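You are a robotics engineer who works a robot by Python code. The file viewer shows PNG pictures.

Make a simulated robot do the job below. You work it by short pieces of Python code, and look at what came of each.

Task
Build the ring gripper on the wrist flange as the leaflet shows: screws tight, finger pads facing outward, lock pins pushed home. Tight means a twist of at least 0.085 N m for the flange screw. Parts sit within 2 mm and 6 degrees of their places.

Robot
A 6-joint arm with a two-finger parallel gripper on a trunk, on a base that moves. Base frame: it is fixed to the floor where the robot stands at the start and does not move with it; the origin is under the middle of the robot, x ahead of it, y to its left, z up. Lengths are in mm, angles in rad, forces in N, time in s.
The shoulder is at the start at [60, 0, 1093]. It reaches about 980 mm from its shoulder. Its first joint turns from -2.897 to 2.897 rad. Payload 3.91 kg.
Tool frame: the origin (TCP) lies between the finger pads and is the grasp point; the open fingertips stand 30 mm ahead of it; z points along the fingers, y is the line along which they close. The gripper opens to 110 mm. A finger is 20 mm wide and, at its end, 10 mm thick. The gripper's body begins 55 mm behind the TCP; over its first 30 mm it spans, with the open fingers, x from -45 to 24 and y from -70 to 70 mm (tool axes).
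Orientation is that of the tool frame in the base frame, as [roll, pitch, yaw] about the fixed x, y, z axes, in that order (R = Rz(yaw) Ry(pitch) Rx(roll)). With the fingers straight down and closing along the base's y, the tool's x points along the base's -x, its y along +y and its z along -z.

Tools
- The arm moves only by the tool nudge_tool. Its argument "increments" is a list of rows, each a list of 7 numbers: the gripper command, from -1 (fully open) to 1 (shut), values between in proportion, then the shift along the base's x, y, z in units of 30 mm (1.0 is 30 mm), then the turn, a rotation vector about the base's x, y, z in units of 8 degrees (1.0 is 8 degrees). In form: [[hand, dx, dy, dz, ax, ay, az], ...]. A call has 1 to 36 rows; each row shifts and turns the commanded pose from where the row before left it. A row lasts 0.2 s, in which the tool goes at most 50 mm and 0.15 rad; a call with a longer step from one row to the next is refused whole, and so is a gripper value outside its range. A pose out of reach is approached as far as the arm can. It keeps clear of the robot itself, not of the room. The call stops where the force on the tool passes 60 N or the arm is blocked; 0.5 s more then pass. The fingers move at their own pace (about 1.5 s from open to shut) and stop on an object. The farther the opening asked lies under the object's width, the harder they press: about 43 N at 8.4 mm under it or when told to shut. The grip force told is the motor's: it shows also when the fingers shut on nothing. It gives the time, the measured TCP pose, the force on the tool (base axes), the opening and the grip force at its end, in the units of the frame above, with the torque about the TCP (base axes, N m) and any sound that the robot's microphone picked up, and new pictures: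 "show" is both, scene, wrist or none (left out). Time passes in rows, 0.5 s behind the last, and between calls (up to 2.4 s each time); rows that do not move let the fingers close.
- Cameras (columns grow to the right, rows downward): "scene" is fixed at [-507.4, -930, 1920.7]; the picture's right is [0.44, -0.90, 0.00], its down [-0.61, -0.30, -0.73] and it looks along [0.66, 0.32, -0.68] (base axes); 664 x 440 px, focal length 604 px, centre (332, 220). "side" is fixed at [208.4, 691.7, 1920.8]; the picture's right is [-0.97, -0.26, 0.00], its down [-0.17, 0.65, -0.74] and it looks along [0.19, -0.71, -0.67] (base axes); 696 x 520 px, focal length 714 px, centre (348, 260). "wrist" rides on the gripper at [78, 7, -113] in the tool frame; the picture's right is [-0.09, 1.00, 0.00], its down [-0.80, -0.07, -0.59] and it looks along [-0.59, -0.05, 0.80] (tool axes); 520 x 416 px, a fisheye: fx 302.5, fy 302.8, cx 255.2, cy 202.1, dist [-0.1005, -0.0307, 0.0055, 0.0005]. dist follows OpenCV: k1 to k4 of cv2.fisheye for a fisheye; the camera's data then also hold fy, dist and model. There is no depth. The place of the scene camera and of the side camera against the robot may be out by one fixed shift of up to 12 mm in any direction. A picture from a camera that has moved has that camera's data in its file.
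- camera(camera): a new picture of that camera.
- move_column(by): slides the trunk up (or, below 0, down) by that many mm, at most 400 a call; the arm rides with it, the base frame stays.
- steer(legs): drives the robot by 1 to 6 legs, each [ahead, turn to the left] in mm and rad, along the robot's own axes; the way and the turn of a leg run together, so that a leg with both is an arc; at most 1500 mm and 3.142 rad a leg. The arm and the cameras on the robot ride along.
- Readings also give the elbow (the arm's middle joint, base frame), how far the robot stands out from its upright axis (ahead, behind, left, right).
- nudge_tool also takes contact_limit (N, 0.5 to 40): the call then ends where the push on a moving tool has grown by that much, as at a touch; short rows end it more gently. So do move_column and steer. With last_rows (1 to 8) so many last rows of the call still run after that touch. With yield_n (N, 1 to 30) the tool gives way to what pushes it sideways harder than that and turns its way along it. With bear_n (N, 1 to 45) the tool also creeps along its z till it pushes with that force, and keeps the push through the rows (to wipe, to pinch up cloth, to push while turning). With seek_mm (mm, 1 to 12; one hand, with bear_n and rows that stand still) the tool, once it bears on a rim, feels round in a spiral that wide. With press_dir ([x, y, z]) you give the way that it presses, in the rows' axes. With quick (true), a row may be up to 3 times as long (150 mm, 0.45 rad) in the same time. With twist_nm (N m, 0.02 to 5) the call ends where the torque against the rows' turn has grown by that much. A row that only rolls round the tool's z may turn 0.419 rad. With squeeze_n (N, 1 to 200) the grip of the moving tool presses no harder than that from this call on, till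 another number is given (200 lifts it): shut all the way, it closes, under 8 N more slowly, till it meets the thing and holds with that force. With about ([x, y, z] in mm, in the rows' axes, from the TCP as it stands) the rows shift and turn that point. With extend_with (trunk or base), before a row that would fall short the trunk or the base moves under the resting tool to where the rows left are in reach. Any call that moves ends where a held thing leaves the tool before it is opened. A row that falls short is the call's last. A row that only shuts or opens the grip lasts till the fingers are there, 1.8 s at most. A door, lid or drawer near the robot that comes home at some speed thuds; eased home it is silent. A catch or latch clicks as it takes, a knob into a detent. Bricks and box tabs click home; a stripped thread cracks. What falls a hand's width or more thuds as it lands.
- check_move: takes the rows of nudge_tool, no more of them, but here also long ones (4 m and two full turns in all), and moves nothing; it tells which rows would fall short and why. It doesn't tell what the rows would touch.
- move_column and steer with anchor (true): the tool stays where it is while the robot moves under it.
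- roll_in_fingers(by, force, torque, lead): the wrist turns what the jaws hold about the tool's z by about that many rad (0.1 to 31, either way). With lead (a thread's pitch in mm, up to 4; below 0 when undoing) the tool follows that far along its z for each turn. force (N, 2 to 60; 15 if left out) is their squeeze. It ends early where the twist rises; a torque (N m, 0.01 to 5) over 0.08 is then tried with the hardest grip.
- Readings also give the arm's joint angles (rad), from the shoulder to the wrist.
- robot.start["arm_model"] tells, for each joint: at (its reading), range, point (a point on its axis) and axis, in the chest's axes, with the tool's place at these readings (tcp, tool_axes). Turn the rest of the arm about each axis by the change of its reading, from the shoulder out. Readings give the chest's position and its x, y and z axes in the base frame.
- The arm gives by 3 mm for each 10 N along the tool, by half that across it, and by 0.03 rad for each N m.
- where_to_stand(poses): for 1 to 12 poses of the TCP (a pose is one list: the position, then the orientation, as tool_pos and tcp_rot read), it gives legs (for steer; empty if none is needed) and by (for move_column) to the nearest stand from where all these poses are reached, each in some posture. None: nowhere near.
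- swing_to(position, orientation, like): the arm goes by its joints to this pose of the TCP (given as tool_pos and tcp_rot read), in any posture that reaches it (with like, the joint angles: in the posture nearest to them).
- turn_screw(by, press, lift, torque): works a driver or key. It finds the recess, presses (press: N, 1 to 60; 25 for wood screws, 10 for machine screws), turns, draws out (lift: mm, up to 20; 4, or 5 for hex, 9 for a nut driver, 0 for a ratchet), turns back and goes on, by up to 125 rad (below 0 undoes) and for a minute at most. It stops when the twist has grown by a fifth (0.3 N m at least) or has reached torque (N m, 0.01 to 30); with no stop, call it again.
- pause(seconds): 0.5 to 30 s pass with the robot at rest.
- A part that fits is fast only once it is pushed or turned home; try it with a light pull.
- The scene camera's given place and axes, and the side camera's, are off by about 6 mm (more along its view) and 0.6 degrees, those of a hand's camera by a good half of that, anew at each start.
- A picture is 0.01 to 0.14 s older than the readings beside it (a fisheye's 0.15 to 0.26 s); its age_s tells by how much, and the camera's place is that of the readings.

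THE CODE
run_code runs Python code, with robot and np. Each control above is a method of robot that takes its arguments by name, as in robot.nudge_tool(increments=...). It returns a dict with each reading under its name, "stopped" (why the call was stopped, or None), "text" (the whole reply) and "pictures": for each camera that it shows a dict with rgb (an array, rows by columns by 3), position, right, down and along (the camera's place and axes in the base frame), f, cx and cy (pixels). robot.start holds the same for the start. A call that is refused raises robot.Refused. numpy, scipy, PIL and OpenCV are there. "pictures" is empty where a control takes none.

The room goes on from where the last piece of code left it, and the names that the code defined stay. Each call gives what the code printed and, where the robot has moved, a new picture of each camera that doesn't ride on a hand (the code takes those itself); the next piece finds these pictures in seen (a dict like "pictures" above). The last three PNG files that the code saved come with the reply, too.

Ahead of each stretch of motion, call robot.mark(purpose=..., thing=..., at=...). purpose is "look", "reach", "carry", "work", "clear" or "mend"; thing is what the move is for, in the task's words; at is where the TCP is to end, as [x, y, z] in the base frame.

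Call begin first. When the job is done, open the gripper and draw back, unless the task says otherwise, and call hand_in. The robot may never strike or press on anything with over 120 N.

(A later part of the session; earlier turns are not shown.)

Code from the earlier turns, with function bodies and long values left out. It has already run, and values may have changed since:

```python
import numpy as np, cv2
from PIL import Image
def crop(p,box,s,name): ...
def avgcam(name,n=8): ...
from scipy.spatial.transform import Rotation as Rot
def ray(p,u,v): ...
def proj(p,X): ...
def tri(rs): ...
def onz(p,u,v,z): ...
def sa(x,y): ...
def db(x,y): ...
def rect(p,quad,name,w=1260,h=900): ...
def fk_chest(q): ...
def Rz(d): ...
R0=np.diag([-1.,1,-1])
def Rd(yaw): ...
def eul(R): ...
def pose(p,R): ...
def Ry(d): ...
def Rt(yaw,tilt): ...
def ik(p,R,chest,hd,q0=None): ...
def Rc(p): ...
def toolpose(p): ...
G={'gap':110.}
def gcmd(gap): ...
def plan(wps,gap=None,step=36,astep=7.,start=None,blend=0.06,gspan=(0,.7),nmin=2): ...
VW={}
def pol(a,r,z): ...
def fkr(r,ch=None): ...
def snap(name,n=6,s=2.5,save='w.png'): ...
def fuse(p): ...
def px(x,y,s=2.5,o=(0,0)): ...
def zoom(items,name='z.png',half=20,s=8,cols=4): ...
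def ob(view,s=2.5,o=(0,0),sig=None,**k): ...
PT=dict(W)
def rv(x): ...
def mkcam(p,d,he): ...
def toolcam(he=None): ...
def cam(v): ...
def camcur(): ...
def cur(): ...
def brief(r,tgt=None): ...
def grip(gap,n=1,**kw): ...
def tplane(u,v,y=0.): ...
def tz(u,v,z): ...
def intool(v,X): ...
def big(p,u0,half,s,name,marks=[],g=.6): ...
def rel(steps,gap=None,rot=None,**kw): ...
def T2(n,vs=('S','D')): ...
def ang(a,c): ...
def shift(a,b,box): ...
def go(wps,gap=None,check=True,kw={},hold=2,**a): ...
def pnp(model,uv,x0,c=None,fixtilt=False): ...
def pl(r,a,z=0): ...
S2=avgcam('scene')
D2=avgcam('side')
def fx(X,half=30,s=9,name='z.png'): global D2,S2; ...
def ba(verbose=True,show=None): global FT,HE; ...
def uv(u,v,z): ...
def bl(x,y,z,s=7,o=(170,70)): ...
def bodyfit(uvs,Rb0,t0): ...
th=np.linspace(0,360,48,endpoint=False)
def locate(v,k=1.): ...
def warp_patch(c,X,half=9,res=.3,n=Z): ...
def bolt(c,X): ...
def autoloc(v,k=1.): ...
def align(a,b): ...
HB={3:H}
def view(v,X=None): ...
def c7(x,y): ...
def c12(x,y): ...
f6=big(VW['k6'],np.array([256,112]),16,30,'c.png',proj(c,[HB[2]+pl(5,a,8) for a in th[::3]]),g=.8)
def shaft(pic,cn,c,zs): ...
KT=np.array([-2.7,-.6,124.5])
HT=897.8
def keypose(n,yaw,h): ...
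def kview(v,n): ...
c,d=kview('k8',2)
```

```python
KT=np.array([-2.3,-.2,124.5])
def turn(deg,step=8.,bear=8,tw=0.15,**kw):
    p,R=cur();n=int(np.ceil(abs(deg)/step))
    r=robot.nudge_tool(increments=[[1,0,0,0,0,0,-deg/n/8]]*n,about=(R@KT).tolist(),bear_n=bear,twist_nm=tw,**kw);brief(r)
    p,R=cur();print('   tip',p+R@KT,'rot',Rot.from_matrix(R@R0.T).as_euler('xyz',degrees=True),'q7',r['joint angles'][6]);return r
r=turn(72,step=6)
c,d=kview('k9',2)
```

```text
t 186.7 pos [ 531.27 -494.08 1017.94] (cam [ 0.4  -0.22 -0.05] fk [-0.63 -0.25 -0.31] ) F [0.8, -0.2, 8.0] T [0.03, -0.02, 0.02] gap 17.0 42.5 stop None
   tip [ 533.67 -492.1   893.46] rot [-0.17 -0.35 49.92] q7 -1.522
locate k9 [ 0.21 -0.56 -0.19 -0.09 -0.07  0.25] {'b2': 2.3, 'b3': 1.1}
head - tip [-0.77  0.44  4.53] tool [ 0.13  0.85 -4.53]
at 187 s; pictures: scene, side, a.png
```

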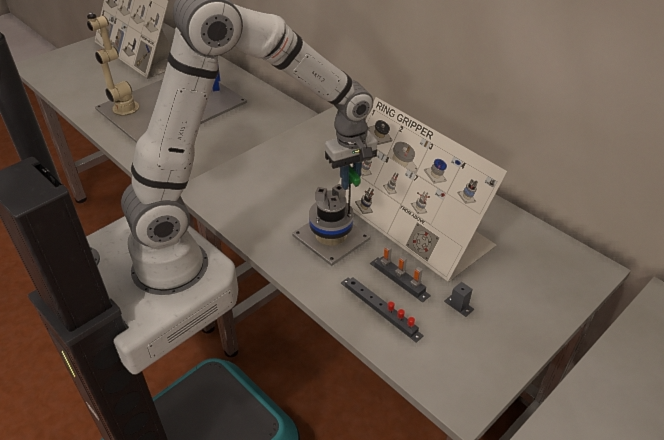

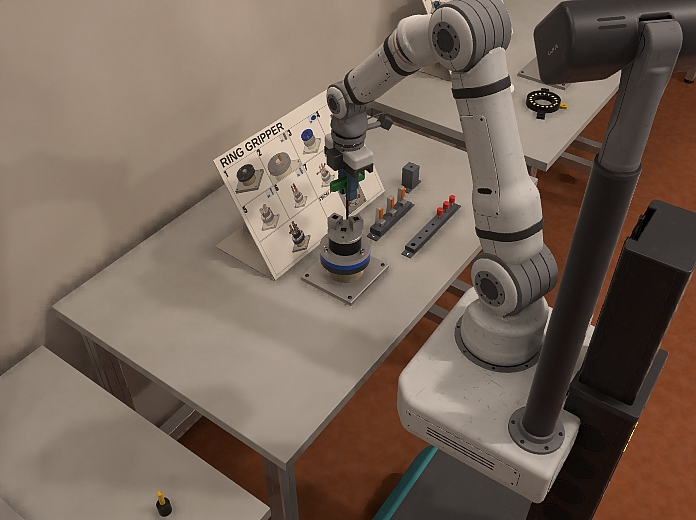

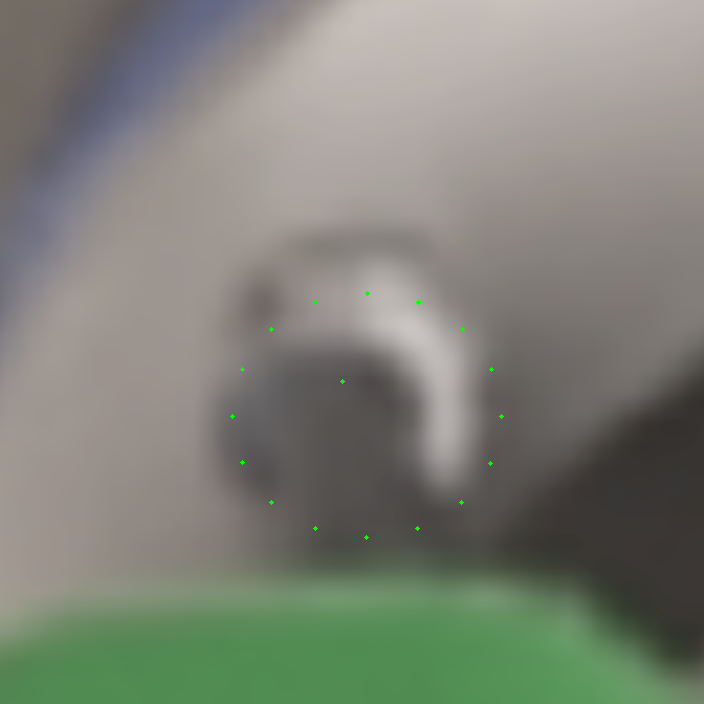

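```python
rows=[[1,0,0,0,0,0,-1]]*30;print(robot.check_move(increments=rows)['text'])
r=turn(240)
c,d=kview('k10',2)
```

```text
every row is in reach
t 193.2 pos [ 536.42 -491.89 1016.82] (cam [ 1.02 -0.6   0.13] fk [-0.4  -0.29 -0.01] ) F [-3.5, 0.7, 6.1] T [-0.05, 0.32, -0.01] gap 17.0 43.1 stop None
   tip [ 532.92 -491.94  892.35] rot [  0.4   -0.52 169.93] q7 2.7
locate k10 [ 0.28  0.61  0.19  0.12 -0.06  0.17] {'b3': 0.8, 'b4': 0.8}
head - tip [-0.07 -1.31  5.27] tool [ 0.11  1.33 -5.26]
at 193 s; pictures: scene, side, a.png
```

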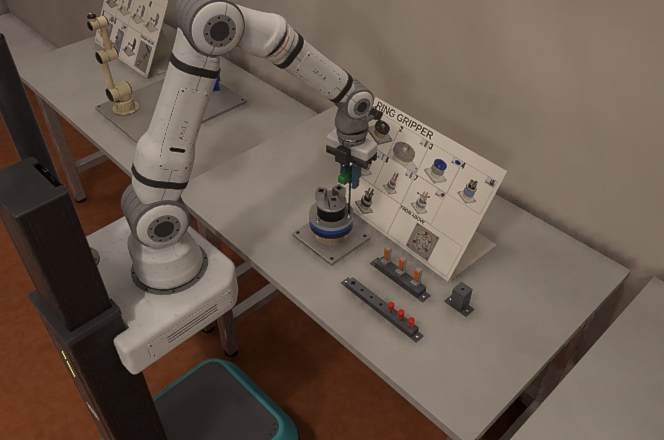

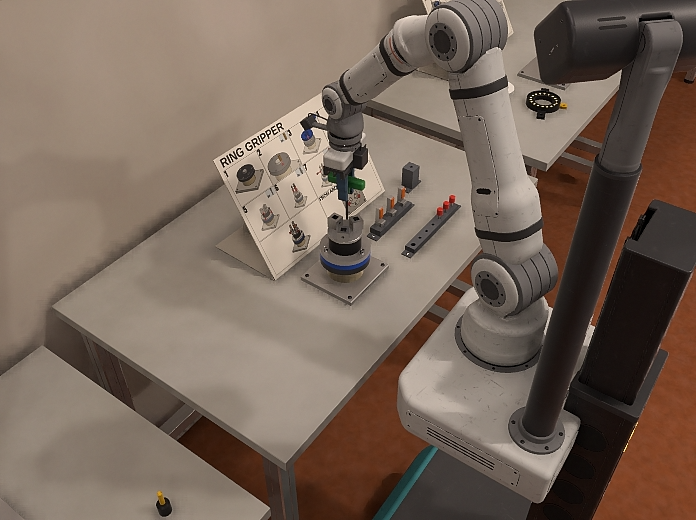

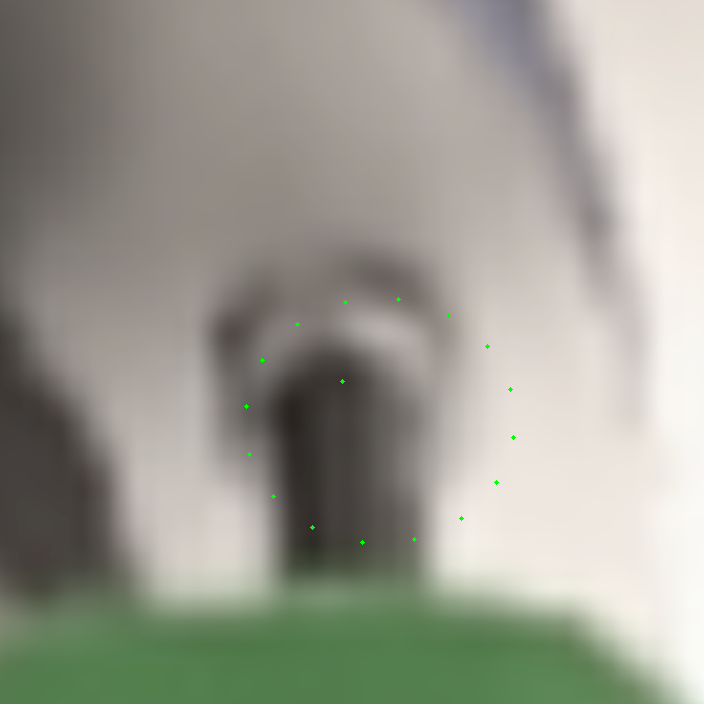

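```python
KT=np.array([-2.0,-.2,124.5])
def yawof(R): return Rot.from_matrix(R@R0.T).as_euler('xyz',degrees=True)[2]
def back(n,deg=300,lift=8.):
    p,R=cur();R2=Rz(deg)@R;sft=R@KT-R2@KT;k=int(np.ceil(deg/23.5))
    tl=Rot.from_matrix(R@R0.T).as_euler('xyz',degrees=True)
    sft=Rd(tl[2])@KT-Rd(tl[2]+deg)@KT
    rows=[[1,0,0,lift*.8/30,0,0,0],[1,0,0,lift*.2/30,0,0,0]]+[[1,0,0,0,0,0,deg/k/8]]*k+[[1,sft[0]/30,sft[1]/30,0,0,0,0]]+[[1,0,0,0,0,0,0]]
    r=robot.nudge_tool(increments=rows);brief(r);return r
zeng=cur()[0][2]
r=back(2)
c,d=kview('k11',2);print(c['tp'][2]-zeng,r['joint angles'])
```

```text
t 196.9 pos [ 536.31 -494.64 1021.63] (cam [0.91 0.07 0.02] fk [-0.5   0.68 -0.09] ) F [-0.1, -0.4, 0.0] T [0.02, -0.03, 0.01] gap 17.0 42.8 stop None
locate k11 [-0.09 -0.09  0.16 -0.    0.01  0.01] {'b2': 0.1, 'b3': 0.1, 'b4': 0.1}
head - tip [-1.91  0.25  0.5 ] tool [-0.88  1.71 -0.49]
4.9707405401684355 [0.293, 0.325, 0.0, 2.023, -0.002, 0.799, -2.55]
at 197 s; pictures: scene, side, a.png
```

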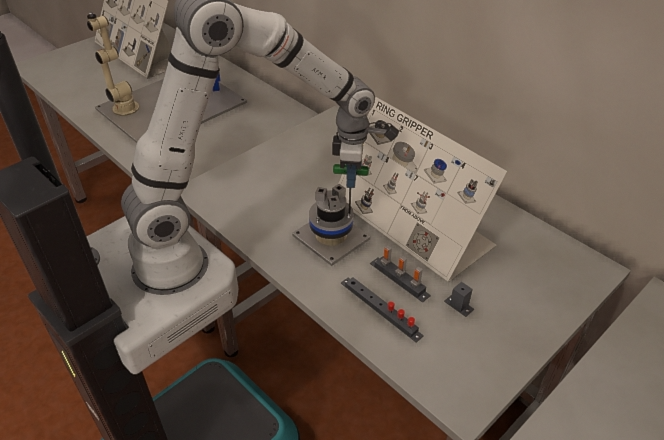

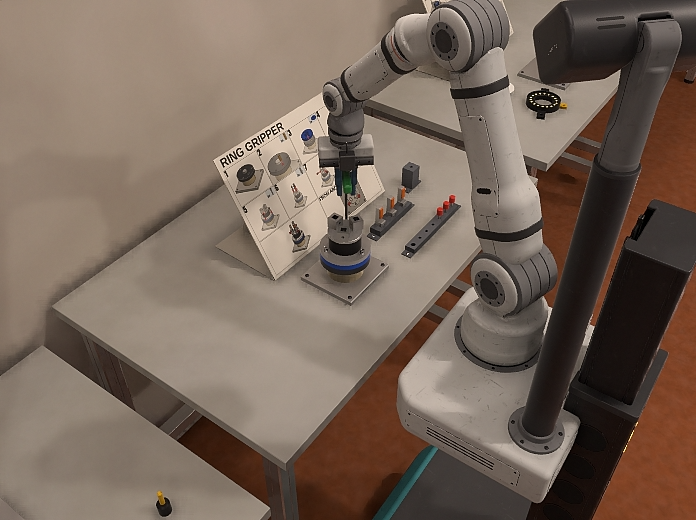

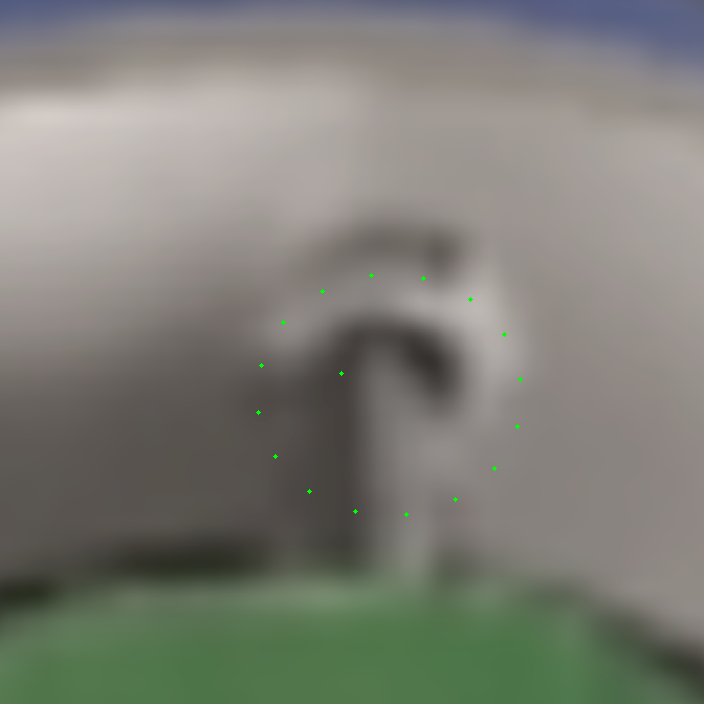

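```python
KT=np.array([-2.2,.1,124.5])
def setin(c,n,dz=-1.):
    d=np.r_[HB[n][:2],HT]-(c['tp']+c['tR']@KT);assert np.hypot(*d[:2])<4.5
    return rel([[d[0],d[1],dz]])
r=setin(c,2)
r=turn(288)
```

```text
t 197.4 pos [ 534.75 -494.36 1020.17] (cam [ 0.65 -0.22 -0.15] fk [-0.4   0.36 -0.08] ) F [-1.0, 0.1, -0.8] T [0.01, -0.01, -0.01] gap 17.0 43.0 stop None
t 205.2 pos [ 534.52 -491.6  1018.96] (cam [ 0.83  0.19 -1.07] fk [-0.21  0.21 -0.17] ) F [-0.6, -1.4, 7.7] T [-0.01, 0.07, 0.01] gap 17.0 42.8 stop None
   tip [ 532.84 -492.42  894.46] rot [   0.3     0.23 -178.03] q7 2.478
at 205 s; pictures: scene, side
```

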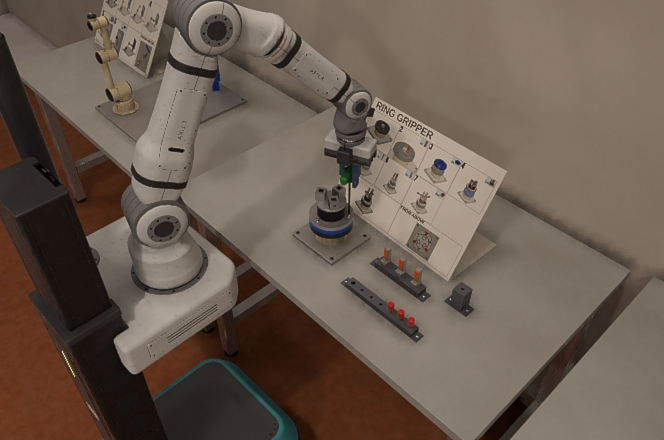

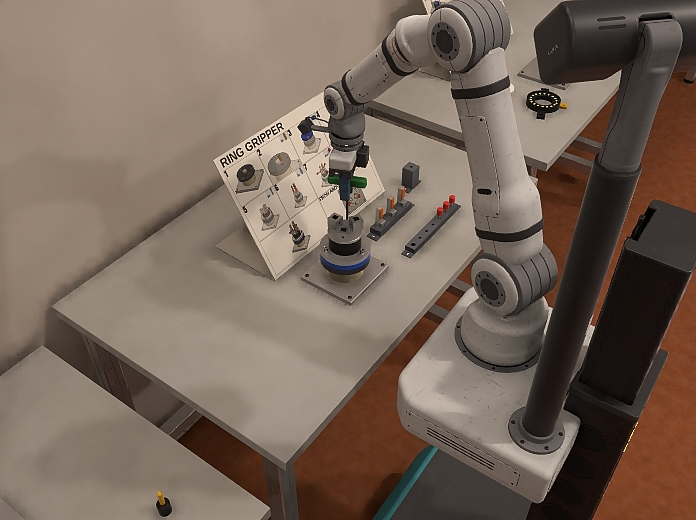

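```python
p=snap('k12',save=None)
r=back(2,300)
c,d=kview('k13',2)
zoom([(VW[v],258,111,v) for v in('k10','k12','k13')],half=16,s=14,name='b.png')
```

```text
t 208.7 pos [ 534.83 -491.11 1024.41] (cam [0.65 0.59 0.1 ] fk [-0.13 -0.7  -0.49] ) F [0.1, -0.2, -0.5] T [0.03, -0.01, 0.0] gap 17.0 43.2 stop None
locate k13 [ 0.32  0.44  0.06  0.04 -0.   -0.79] {'b2': 1.0, 'b3': 0.5, 'b4': 1.0}
head - tip [-0.72 -3.3  -2.16] tool [2.46 2.32 2.17]
at 209 s; pictures: scene, side, a.png, b.png
```

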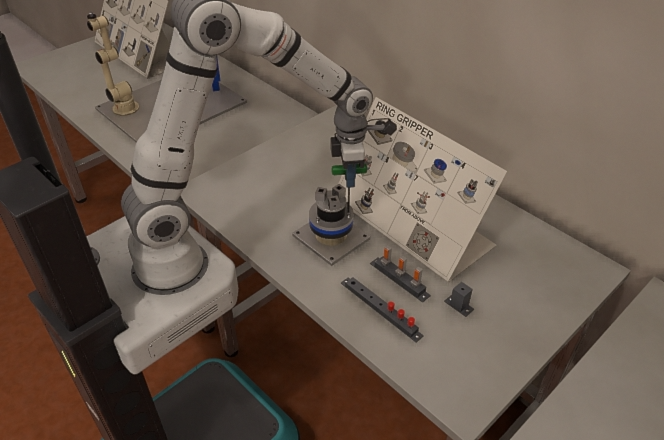

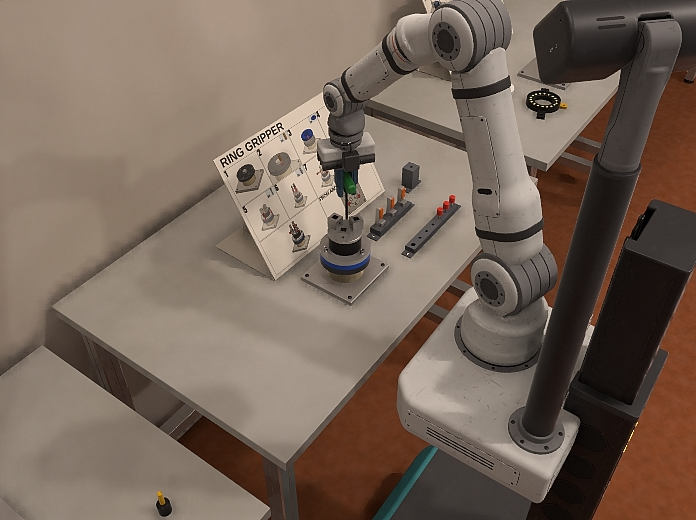

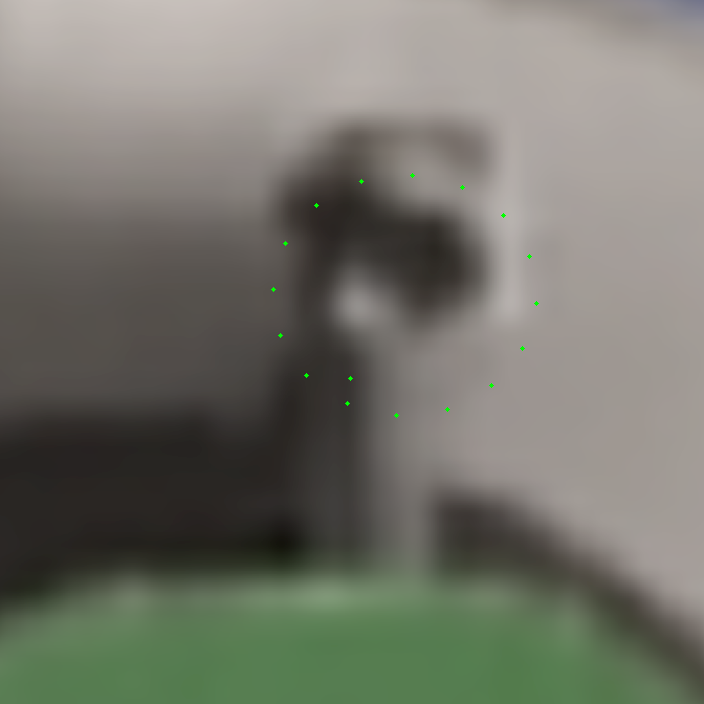

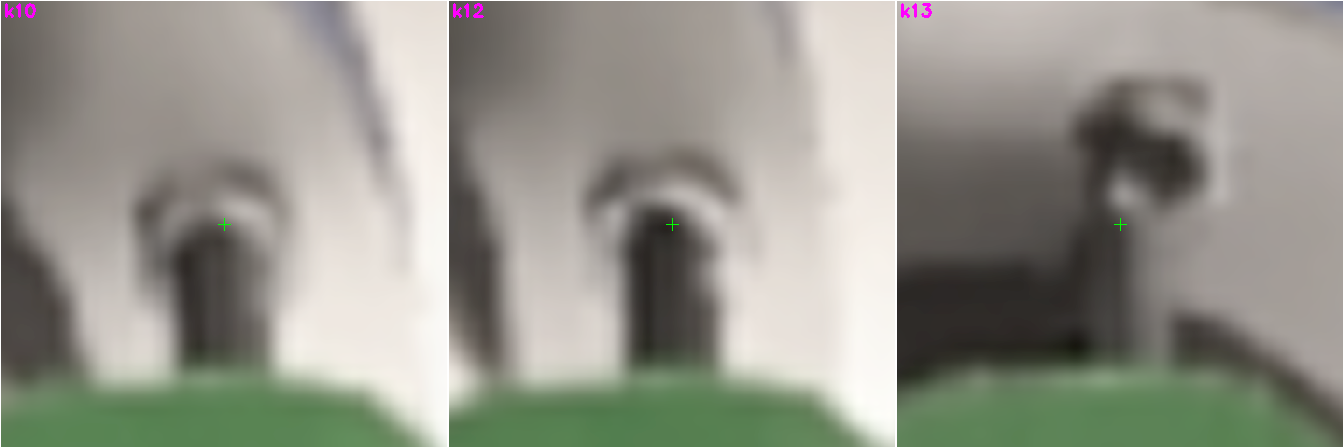

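```python
def centre(c,n,ztcp,v):
    for i in range(3):
        d=np.r_[HB[n][:2],HT]-(c['tp']+c['tR']@KT);assert np.hypot(*d[:2])<5
        dz=ztcp-c['tp'][2]
        if np.hypot(*d[:2])<.55 and dz>-2.5: break
        rel([[d[0]*.9,d[1]*.9,min(dz,0)],[0,0,0]]);c,d=kview(v+str(i),n)
        if np.hypot(*d[:2])<.8: break
    return c
c=centre(c,2,1021.,'k14_')
r=turn(48,step=6)
r=turn(256) if not r['stopped'] else r
```

```text
t 209.5 pos [ 534.52 -495.24 1020.17] (cam [ 1.05 -0.4   0.4 ] fk [-0.63  0.26 -0.23] ) F [-0.4, 0.3, -0.4] T [-0.03, -0.04, -0.02] gap 17.0 43.1 stop None
locate k14_0 [-0.03 -0.06 -0.01 -0.03  0.04 -0.16] {'b2': 0.4, 'b3': 0.2, 'b4': 0.5}
head - tip [0.06 1.52 2.15] tool [-1.25 -0.86 -2.16]
t 210.1 pos [ 534.65 -494.2  1019.4 ] (cam [ 0.16 -0.19  0.19] fk [-0.11  0.79  0.11] ) F [-0.6, -0.3, -1.0] T [0.0, 0.0, -0.02] gap 17.0 42.7 stop None
locate k14_1 [-0.48 -0.64  0.11 -0.09  0.08  0.01] {'b2': 0.3, 'b3': 0.1, 'b4': 0.0}
head - tip [0.66 1.32 2.79] tool [-0.76 -1.25 -2.8 ]
t 210.6 pos [ 535.87 -493.44 1019.41] (cam [ 0.44 -0.45 -0.09] fk [-0.27  0.21  0.2 ] ) F [-0.7, 0.6, 2.1] T [0.05, 0.06, 0.01] gap 17.0 43.5 stop None
locate k14_2 [-0.27 -0.15  0.23 -0.01  0.04 -0.  ] {'b2': 0.2, 'b3': 0.1, 'b4': 0.1}
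head - tip [-0.81 -0.17  2.66] tool [-0.29  0.79 -2.66]
t 212.6 pos [ 533.94 -494.77 1019.91] (cam [-0.42  1.02 -0.93] fk [0.26 0.01 1.64] ) F [0.0, -1.0, 7.7] T [-0.06, 0.03, 0.0] gap 17.0 43.1 stop None
   tip [ 534.8 -493.5  895.4] rot [-0.27  0.35 74.42] q7 -1.93
t 219.5 pos [ 535.52 -492.76 1015.67] (cam [ 0.82  0.38 -0.54] fk [-0.3   0.26  0.71] ) F [-1.4, 1.0, 5.4] T [0.03, 0.18, -0.02] gap 17.0 43.3 stop None
   tip [ 532.83 -492.55  891.18] rot [ -0.1   -0.23 178.04] q7 2.545
at 219 s; pictures: scene, side, a.png
```

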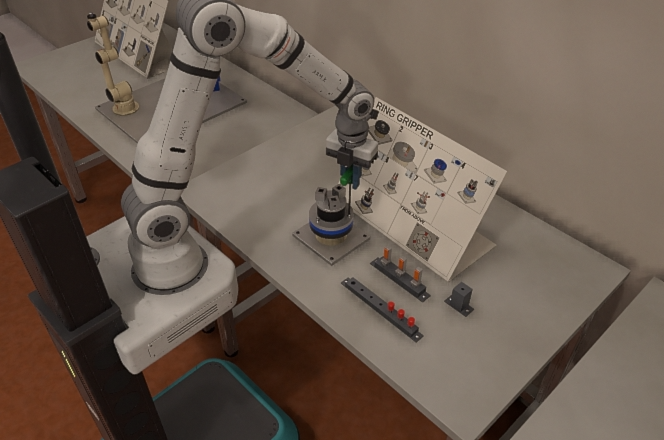

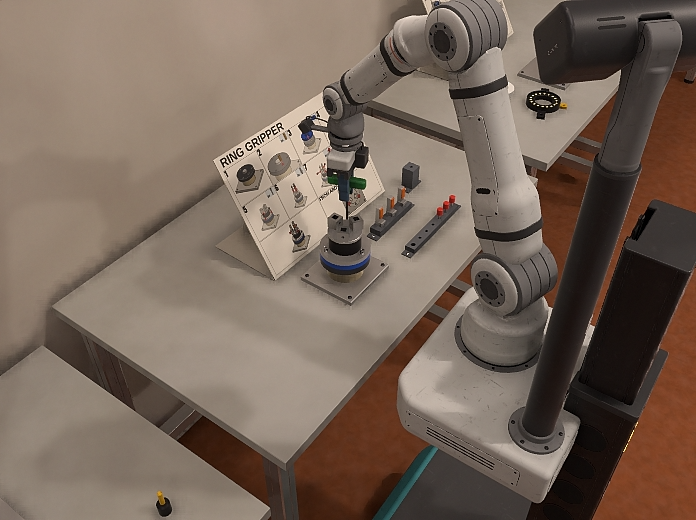

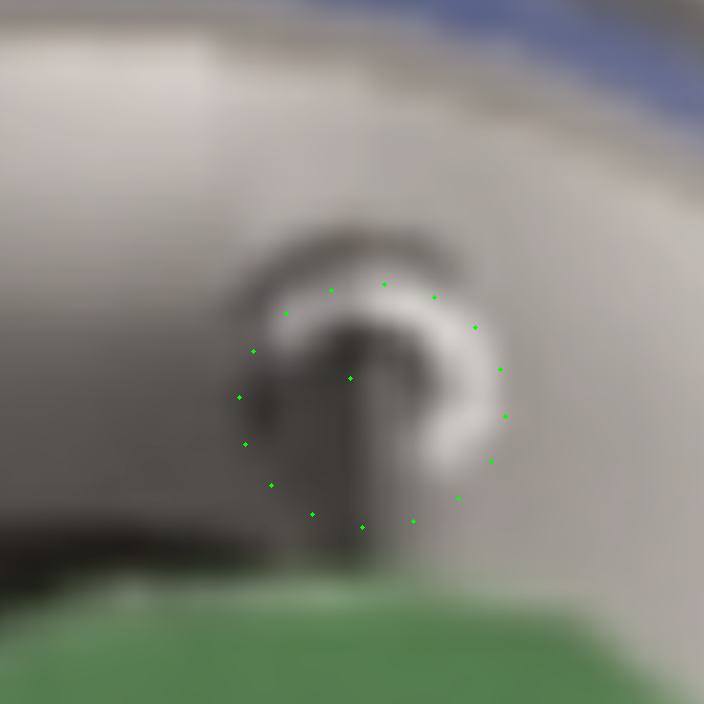

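```python
def back(n,deg=303,lift=8.5):
    p,R=cur();k=int(np.ceil(deg/23.5));y=yawof(R);F=np.array(G['r']['contact_force'])
    sft=Rd(y)@KT-Rd(y+deg)@KT+np.r_[F[:2]*.3,0]
    rows=[[1,0,0,lift*.8/30,0,0,0],[1,sft[0]/30,sft[1]/30,lift*.2/30,0,0,0]]+[[1,0,0,0,0,0,deg/k/8]]*k+[[1,0,0,0,0,0,0]]*3
    r=robot.nudge_tool(increments=rows);brief(r);return r
def seek(n=10,mm=2.5,**kw): return rel([[0,0,0]]*2,bear_n=n,seek_mm=mm,**kw)
r=back(2);c,d=kview('k15',2)
if np.hypot(*d[:2])>1.: rel([[d[0]*.8,d[1]*.8,0]])
r=seek()
```

```text
t 223.2 pos [ 536.06 -494.6  1022.21] (cam [ 0.49  0.32 -0.33] fk [-0.43  0.48 -0.05] ) F [0.7, 0.1, -0.7] T [0.01, -0.01, -0.01] gap 17.0 43.1 stop None
    {'mean force': [0.12, 0.29, -0.5]}
locate k15 [-0.07 -0.35 -0.36 -0.06 -0.   -0.01] {'b2': 0.2, 'b3': 0.2, 'b4': 0.1}
head - tip [-1.13  0.68  0.45] tool [-1.16  0.62 -0.44]
t 223.8 pos [ 534.37 -494.23 1020.63] (cam [ 0.23 -0.73 -0.52] fk [-0.06  0.1   0.15] ) F [0.0, 0.2, -0.5] T [0.01, -0.03, -0.01] gap 17.0 42.8 stop None
t 241.1 pos [ 533.44 -494.55 1015.6 ] (cam [ 0.8  -0.43 -0.97] fk [0.14 0.38 0.58] ) F [1.2, 1.6, 7.6] T [0.11, -0.17, 0.02] gap 17.0 42.8 stop None
    {'mean force': [-0.4, 0.57, 7.19], 'the tool went since the first touch': [-0.9, -0.2, -0.1]}
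at 241 s; pictures: scene, side, a.png
```

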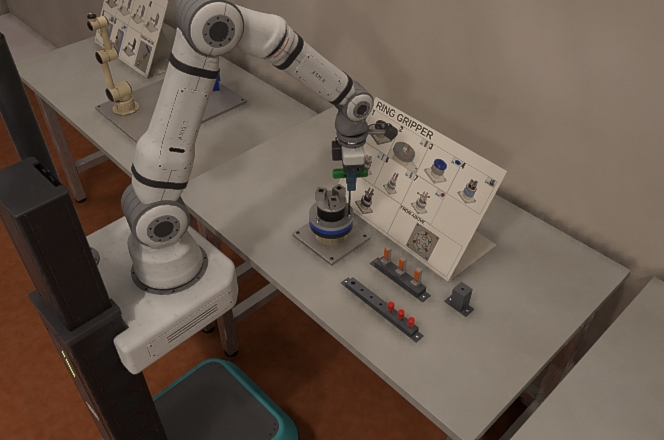

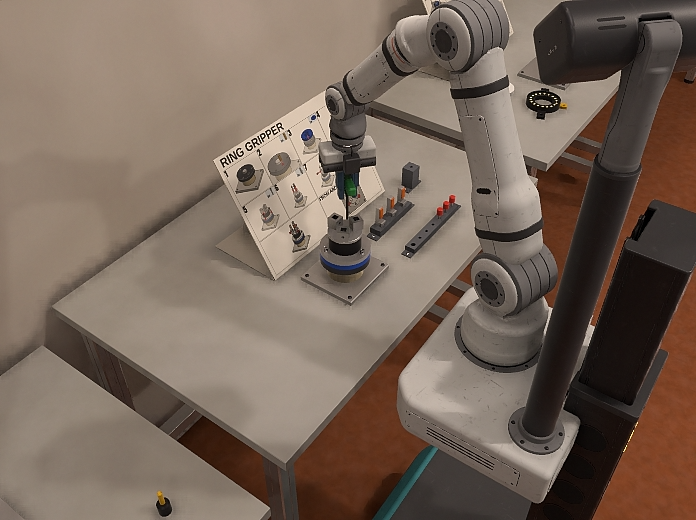

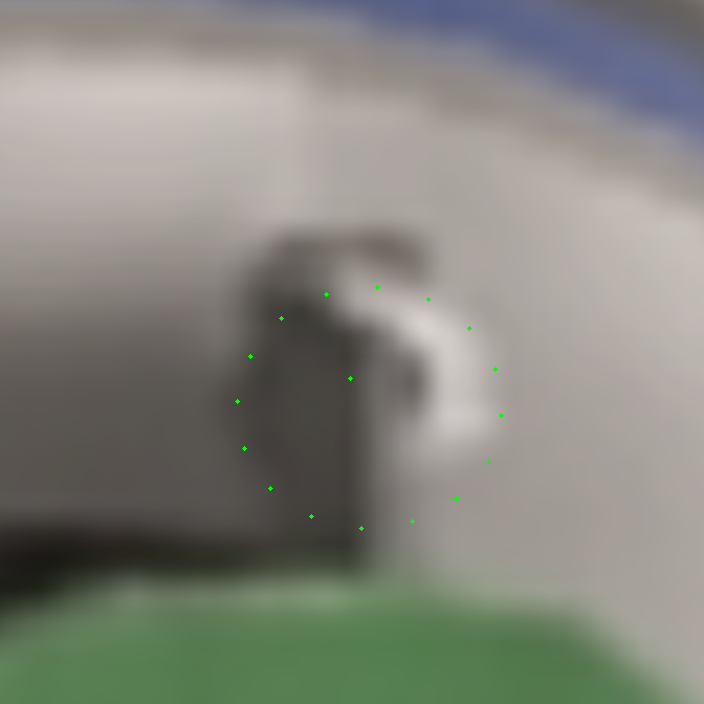

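```python
def turn(deg,step=8.45,bear=8,tw=0.15,**kw):
    p,R=cur();n=int(np.ceil(abs(deg)/step));F=np.array(G['r']['contact_force'])
    rows=[[1,0,0,0,0,0,-deg/n/8] for _ in range(n)]
    r=robot.nudge_tool(increments=rows,about=(R@KT).tolist(),bear_n=bear,twist_nm=tw,**kw);brief(r)
    p,R=cur();print('   tip',p+R@KT,'rot',Rot.from_matrix(R@R0.T).as_euler('xyz',degrees=True),'q7',r['joint angles'][6]);return r
r=turn(303)
```

```text
t 248.8 pos [ 535.43 -492.34 1014.53] (cam [ 0.67 -0.12 -0.9 ] fk [-0.43  0.19 -0.17] ) F [1.3, 2.4, 7.5] T [0.23, -0.13, 0.02] gap 17.0 42.8 stop None
   tip [ 533.52 -492.39  890.03] rot [  0.     0.13 178.23] q7 2.536
at 249 s; pictures: scene, side
```

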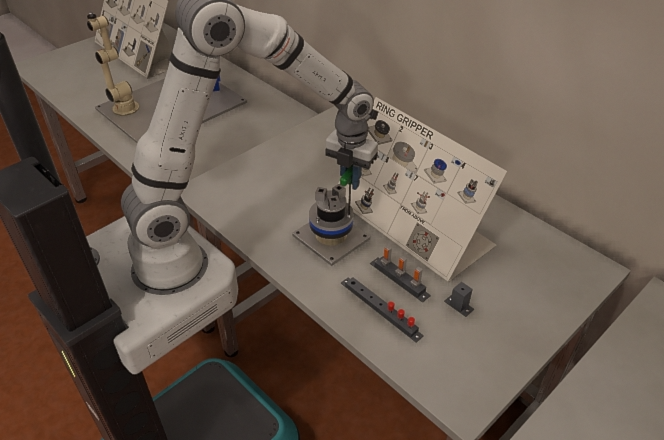

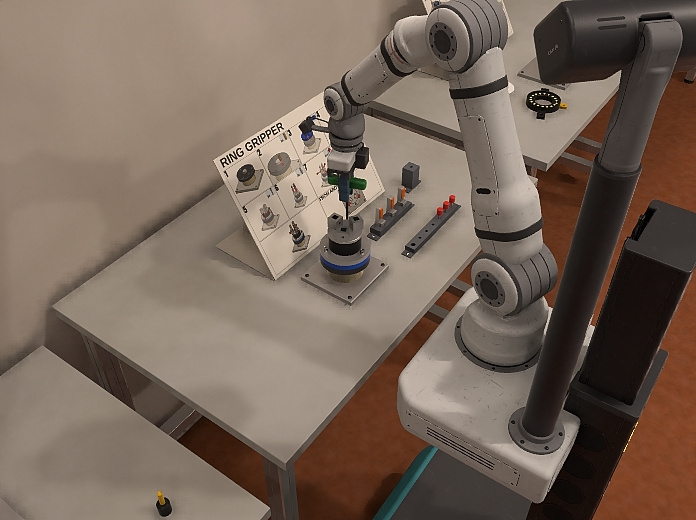

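```python
def reengage(n,v,deg=303):
    z0=cur()[0][2]
    back(n,deg);c,d=kview(v,n);assert np.hypot(*d[:2])<5
    if np.hypot(*d[:2])>.6: rel([[d[0]*.8,d[1]*.8,-.5]])
    r=rel([[0,0,0]]*4,bear_n=7)
    if cur()[0][2]>z0+1.5:
        print('not in');r=seek(9,2)
    ok=cur()[0][2]<z0+1.5;print('engaged',ok,cur()[0][2],z0);return ok
if reengage(2,'k16'):
    for i in range(2):
        r=turn(151,step=4.2,tw=.08)
        if r['stopped']: break
```

```text
t 252.6 pos [ 533.13 -495.02 1020.55] (cam [ 0.51 -0.34 -0.29] fk [ 0.62 -0.38  0.15] ) F [0.5, -0.2, -0.4] T [-0.02, -0.02, -0.01] gap 17.0 43.2 stop None
    {'mean force': [0.12, 0.0, -0.75]}
locate k16 [-0.02 -0.26 -0.04 -0.05  0.01 -0.04] {'b2': 0.1, 'b3': 0.1, 'b4': 0.2}
head - tip [1.57 1.61 1.79] tool [-0.57 -2.16 -1.8 ]
t 253.3 pos [ 534.72 -493.75 1019.26] (cam [ 0.19  0.4  -0.02] fk [ 0.23 -0.45  0.58] ) F [0.1, 0.1, 0.0] T [-0.01, 0.04, -0.02] gap 17.0 43.4 stop None
t 254.4 pos [ 535.34 -493.52 1014.35] (cam [ 0.77 -0.09  0.22] fk [-0.33 -0.42 -0.08] ) F [-0.9, -0.4, 5.5] T [-0.08, 0.06, 0.01] gap 17.0 42.5 stop None
    {'mean force': [-0.15, -0.84, 1.79]}
engaged True 1014.3468016052443 1014.5309789726016
t 262.0 pos [ 530.81 -491.84 1013.63] (cam [-0.97  1.34  0.49] fk [ 0.59 -0.38  0.24] ) F [-1.4, 2.7, 5.6] T [0.23, 0.08, 0.01] gap 17.0 43.4 stop None
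   tip [ 532.61 -492.34  889.12] rot [  0.16   0.18 -29.51] q7 -0.126
t 264.0 pos [ 531.9  -490.85 1014.18] (cam [-0.04 -0.11 -0.5 ] fk [ 0.64 -0.44  0.28] ) F [-0.5, -0.8, -0.3] T [-0.01, -0.09, 0.03] gap 17.0 42.8 stop stopped in row 6: the torque grew by the amount asked; the commanded pose is now the measured one
    {'stopped in row 6': 'the torque grew by the amount asked; the commanded pose is now the measured one'}
   tip [ 533.01 -492.28  889.67] rot [ -0.05   0.18 -52.2 ] q7 0.278
at 264 s; pictures: scene, side, a.png
```

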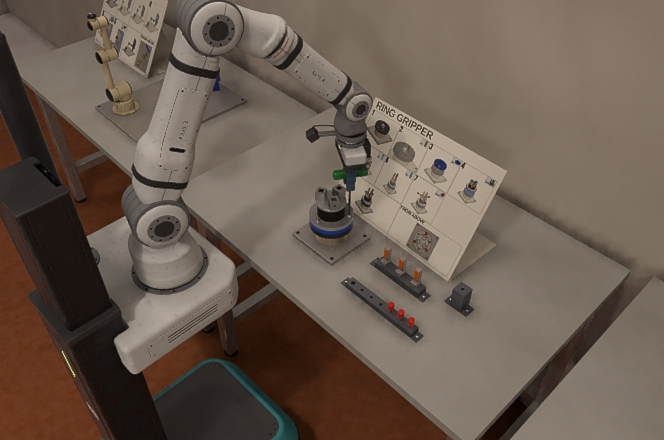

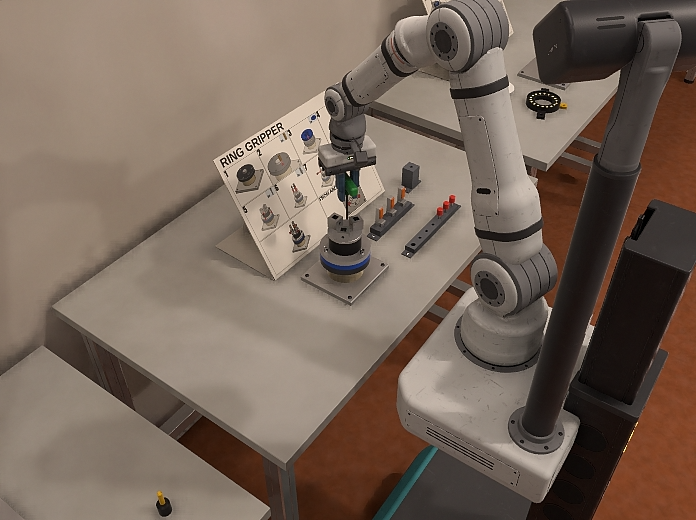

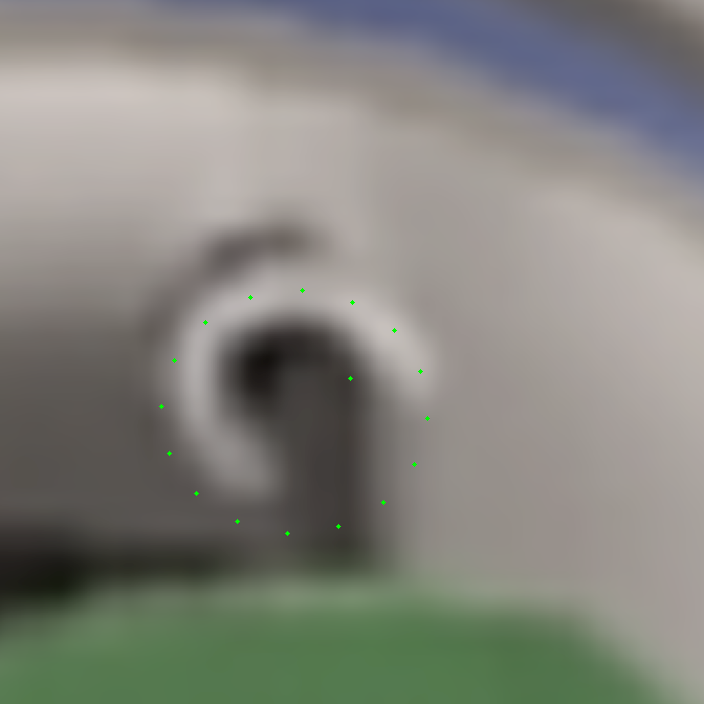

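```python
r=turn(6,step=1.,tw=.17);print(r['text'])
```

```text
t 266.2 pos [ 532.14 -489.97 1014.11] (cam [ 0.39  1.53 -0.42] fk [ 0.25 -1.4   0.13] ) F [-0.8, 0.1, 7.8] T [0.09, 0.06, 0.15] gap 17.0 43.7 stop None
   tip [ 533.14 -491.46  889.6 ] rot [ -0.02   0.19 -57.86] q7 0.377
time_s: 266.2
tool_pos: [531.5, -490.1, 1014.4]
tcp_rot: [3.141, -0.003, 2.132]
contact_force: [-0.8, 0.1, 7.8]
wrist_torque: [0.09, 0.06, 0.15]
finger_gap: 17.0
grasp_force: 43.7
joint angles: [0.293, 0.328, 0.0, 2.046, 0.0, 0.771, 0.377]
elbow: [303.7, -320.8, 1459.5]
joints allow a turn about the tool's z of: [2.618, -3.316]
trunk travel left (down, up): [-517.0, 93.0]
robot x, y, heading: [115.3, -204.5, -0.341]
stands out: [545.0, 260.0, 263.0, 263.0]
chest position: [114.7, -205.9, 1092.4]
chest axes: [[0.9425, -0.3342, 0.0004], [0.3342, 0.9425, -0.0001], [-0.0003, 0.0003, 1.0]]
at 266 s; pictures: scene, side
```

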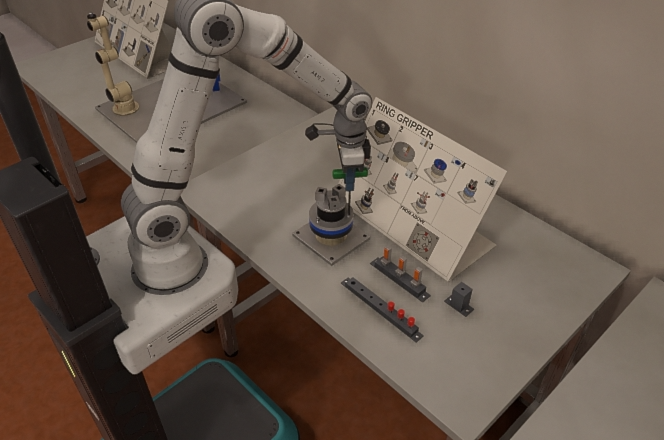

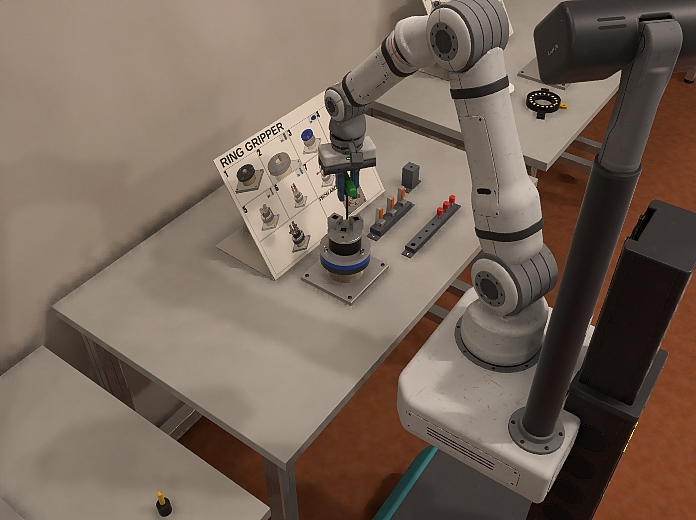

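```python
def hexview(v,uv_,z):
    tc=toolcam();X=tz(*uv_,z);g=np.arange(-7,7.01,.035);A,B=np.meshgrid(g,g)
    P=X+np.stack([-B.ravel(),A.ravel(),0*A.ravel()],1);q=proj(tc,P).reshape(len(g),len(g),2).astype(np.float32)
    im=cv2.remap(VW[v]['rgb'],q[...,0],q[...,1],cv2.INTER_LANCZOS4);im=(255*(im/255.)**.7).astype(np.uint8).copy()
    for a in range(0,360,30): cv2.circle(im,(int(200+120*np.sin(np.radians(a))),int(200-120*np.cos(np.radians(a)))),2,(0,255,0),-1)
    cv2.putText(im,v,(4,16),0,.6,(255,0,255),2);return im
ims=[hexview('s2b',c7(493,641),22.8),hexview('s2c',c7(494,640),22.6),hexview('s2g',(230+380/12,140+468/12),21),hexview('s1b',c7(492,611),23.7),hexview('s1c',c7(492,611),23.7),hexview('s1d',c7(494,615),23.7)]
Image.fromarray(np.vstack([np.hstack(ims[:3]),np.hstack(ims[3:])])).save('a.png')
```

```text
at 266 s; pictures: a.png
```

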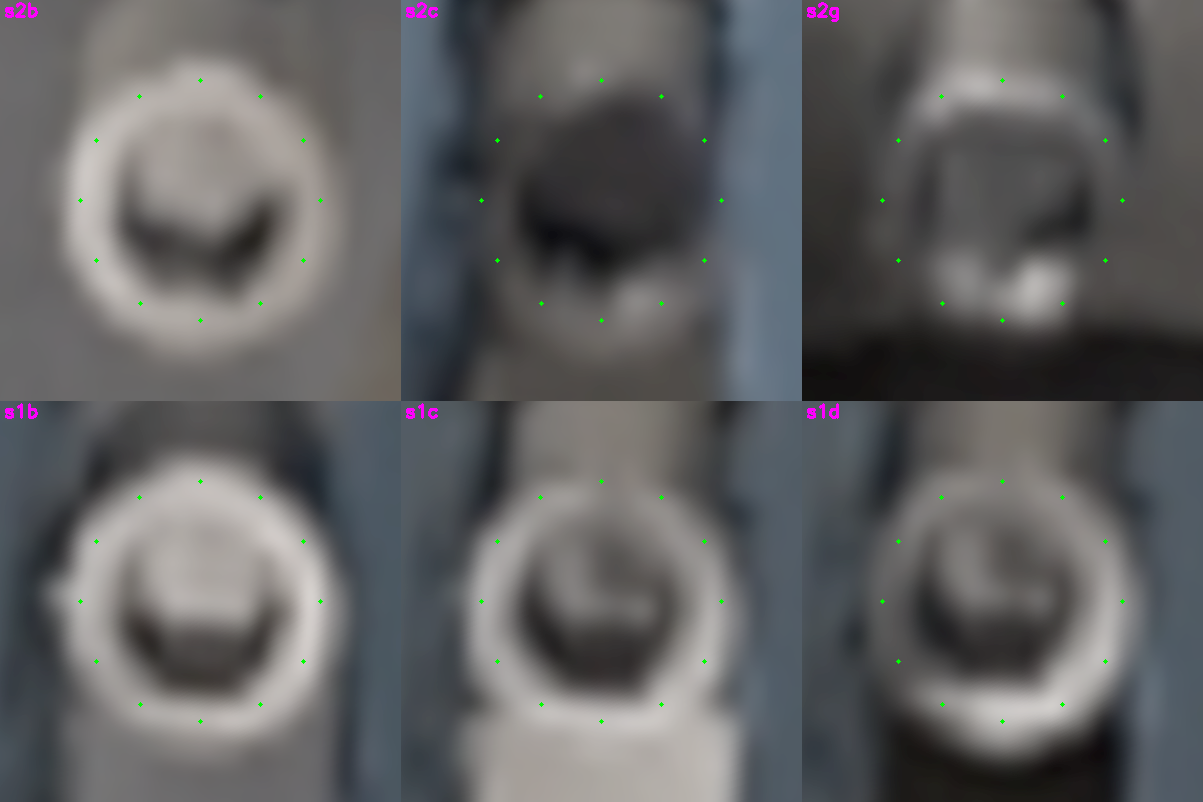

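```python
fc=(PT['h1']+PT['h2']+PT['h3'])/3
def ring(a,rr,z): return np.r_[fc[:2]+np.array(pl(rr,a))[:2],z]
p0,Rr=cur();y0=yawof(Rr)
robot.mark(purpose='carry',thing='hex key',at=keypose(1,106,HT+2)[0].tolist())
r=go([(p0+[0,0,2.5],Rz(2.5)@Rr),(p0+[0,0,20],Rz(3)@Rr)],step=14,blend=0,hold=0)
r=go([(ring(-105,58,1036),Rd(-22)),(ring(-141,62,1036),Rd(24)),(ring(-177,58,1036),Rd(70)),keypose(1,98,HT+9),keypose(1,106,HT+2)],astep=8.2)
c,d=kview('k17',1)
```

```text
t 267.4 pos [ 532.44 -491.56 1031.5 ] (cam [0.25 0.31 0.68] fk [ 0.49 -0.67 -0.08] ) F [0.3, -0.6, 0.4] T [-0.01, -0.02, 0.02] gap 17.0 42.8 stop None
   err [ 0.3  -1.59 -2.61] [ 0.37  0.01 -0.41] q [0.297, 0.302, 0.0, 2.026, 0.009, 0.82, 0.321] chest [115.1, -206.1, 1092.3]
t 272.2 pos [ 482.14 -432.46 1023.32] (cam [-0.19  0.21  0.12] fk [ 0.73 -0.28  0.5 ] ) F [0.8, -0.2, -0.7] T [-0.02, -0.01, 0.03] gap 17.0 42.9 stop None
   err [-0.86  0.02 -0.98] [ 0.16 -0.02  0.34] q [0.246, 0.159, 0.0, 2.26, 0.003, 0.724, -2.447] chest [115.1, -206.3, 1092.3]
    {'mean force': [-0.04, -0.23, -0.07]}
locate k17 [-0.37  0.44  0.09  0.06  0.06 -0.02] {'b2': 0.2}
head - tip [ 1.33 -0.93 -1.13] tool [ 1.27 -1.01  1.12]
at 272 s; pictures: scene, side, a.png
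```

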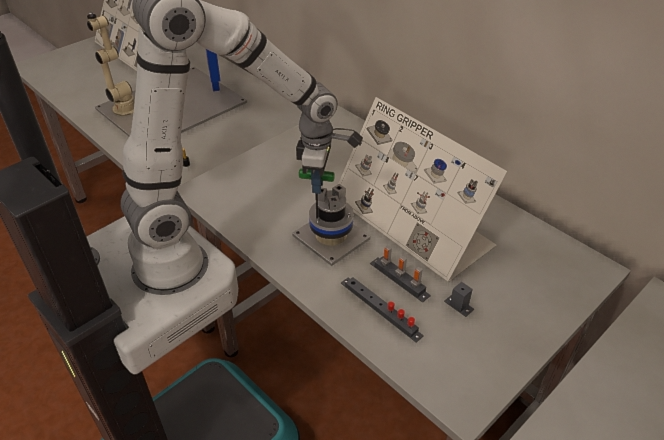

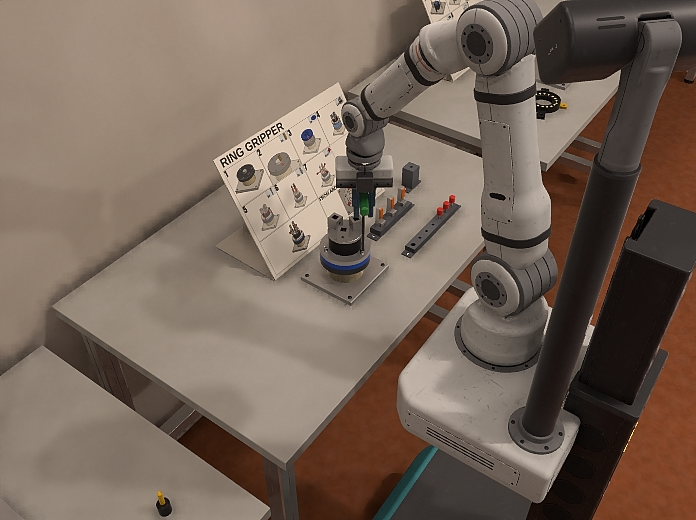

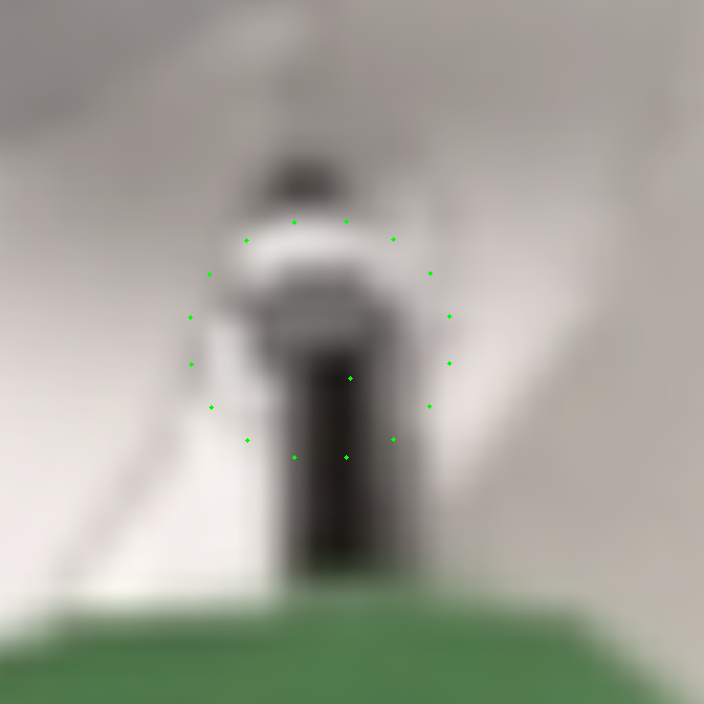

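```python
robot.mark(purpose='work',thing='flange screw',at=[482,-432,1014])
Rr=c['tR'];sft=Rr@KT-Rz(-27)@Rr@KT+d*[.7,.7,0]
r=rel([sft/4]*4+[[0,0,0]]*2,rot=[[0,0,-27/4]]*4+[[0,0,0]]*2)
c,d=kview('k18',1)
if np.hypot(*d[:2])>.6: rel([[d[0]*.8,d[1]*.8,-.5]])
r=turn(6,step=1.5,bear=7)
```

```text
t 273.6 pos [ 482.08 -434.7  1024.69] (cam [-0.15  0.06 -0.17] fk [ 0.53  0.64 -0.04] ) F [0.1, 0.2, -1.1] T [0.0, -0.02, 0.02] gap 17.0 43.1 stop None
    {'mean force': [0.06, 0.15, -0.68]}
locate k18 [-0.07  0.69  0.07  0.09  0.01 -0.01] {'b2': 0.2, 'b3': 0.0}
head - tip [-0.19  0.71 -2.48] tool [-0.65  0.32  2.48]
t 274.1 pos [ 482.35 -434.21 1022.95] (cam [-0.16 -0.21 -1.08] fk [ 0.71 -0.1   0.64] ) F [-0.1, -0.8, -1.5] T [-0.02, -0.01, -0.03] gap 17.0 43.0 stop None
t 275.4 pos [ 482.7  -433.62 1017.9 ] (cam [-0.06  0.05 -0.66] fk [-0.34  0.03 -0.25] ) F [-0.2, -0.2, 5.4] T [0.07, 0.07, 0.01] gap 17.0 43.1 stop None
   tip [ 483.2  -430.88  893.41] rot [ 0.1  -0.26 72.96] q7 -1.869
at 275 s; pictures: scene, side, a.png
```

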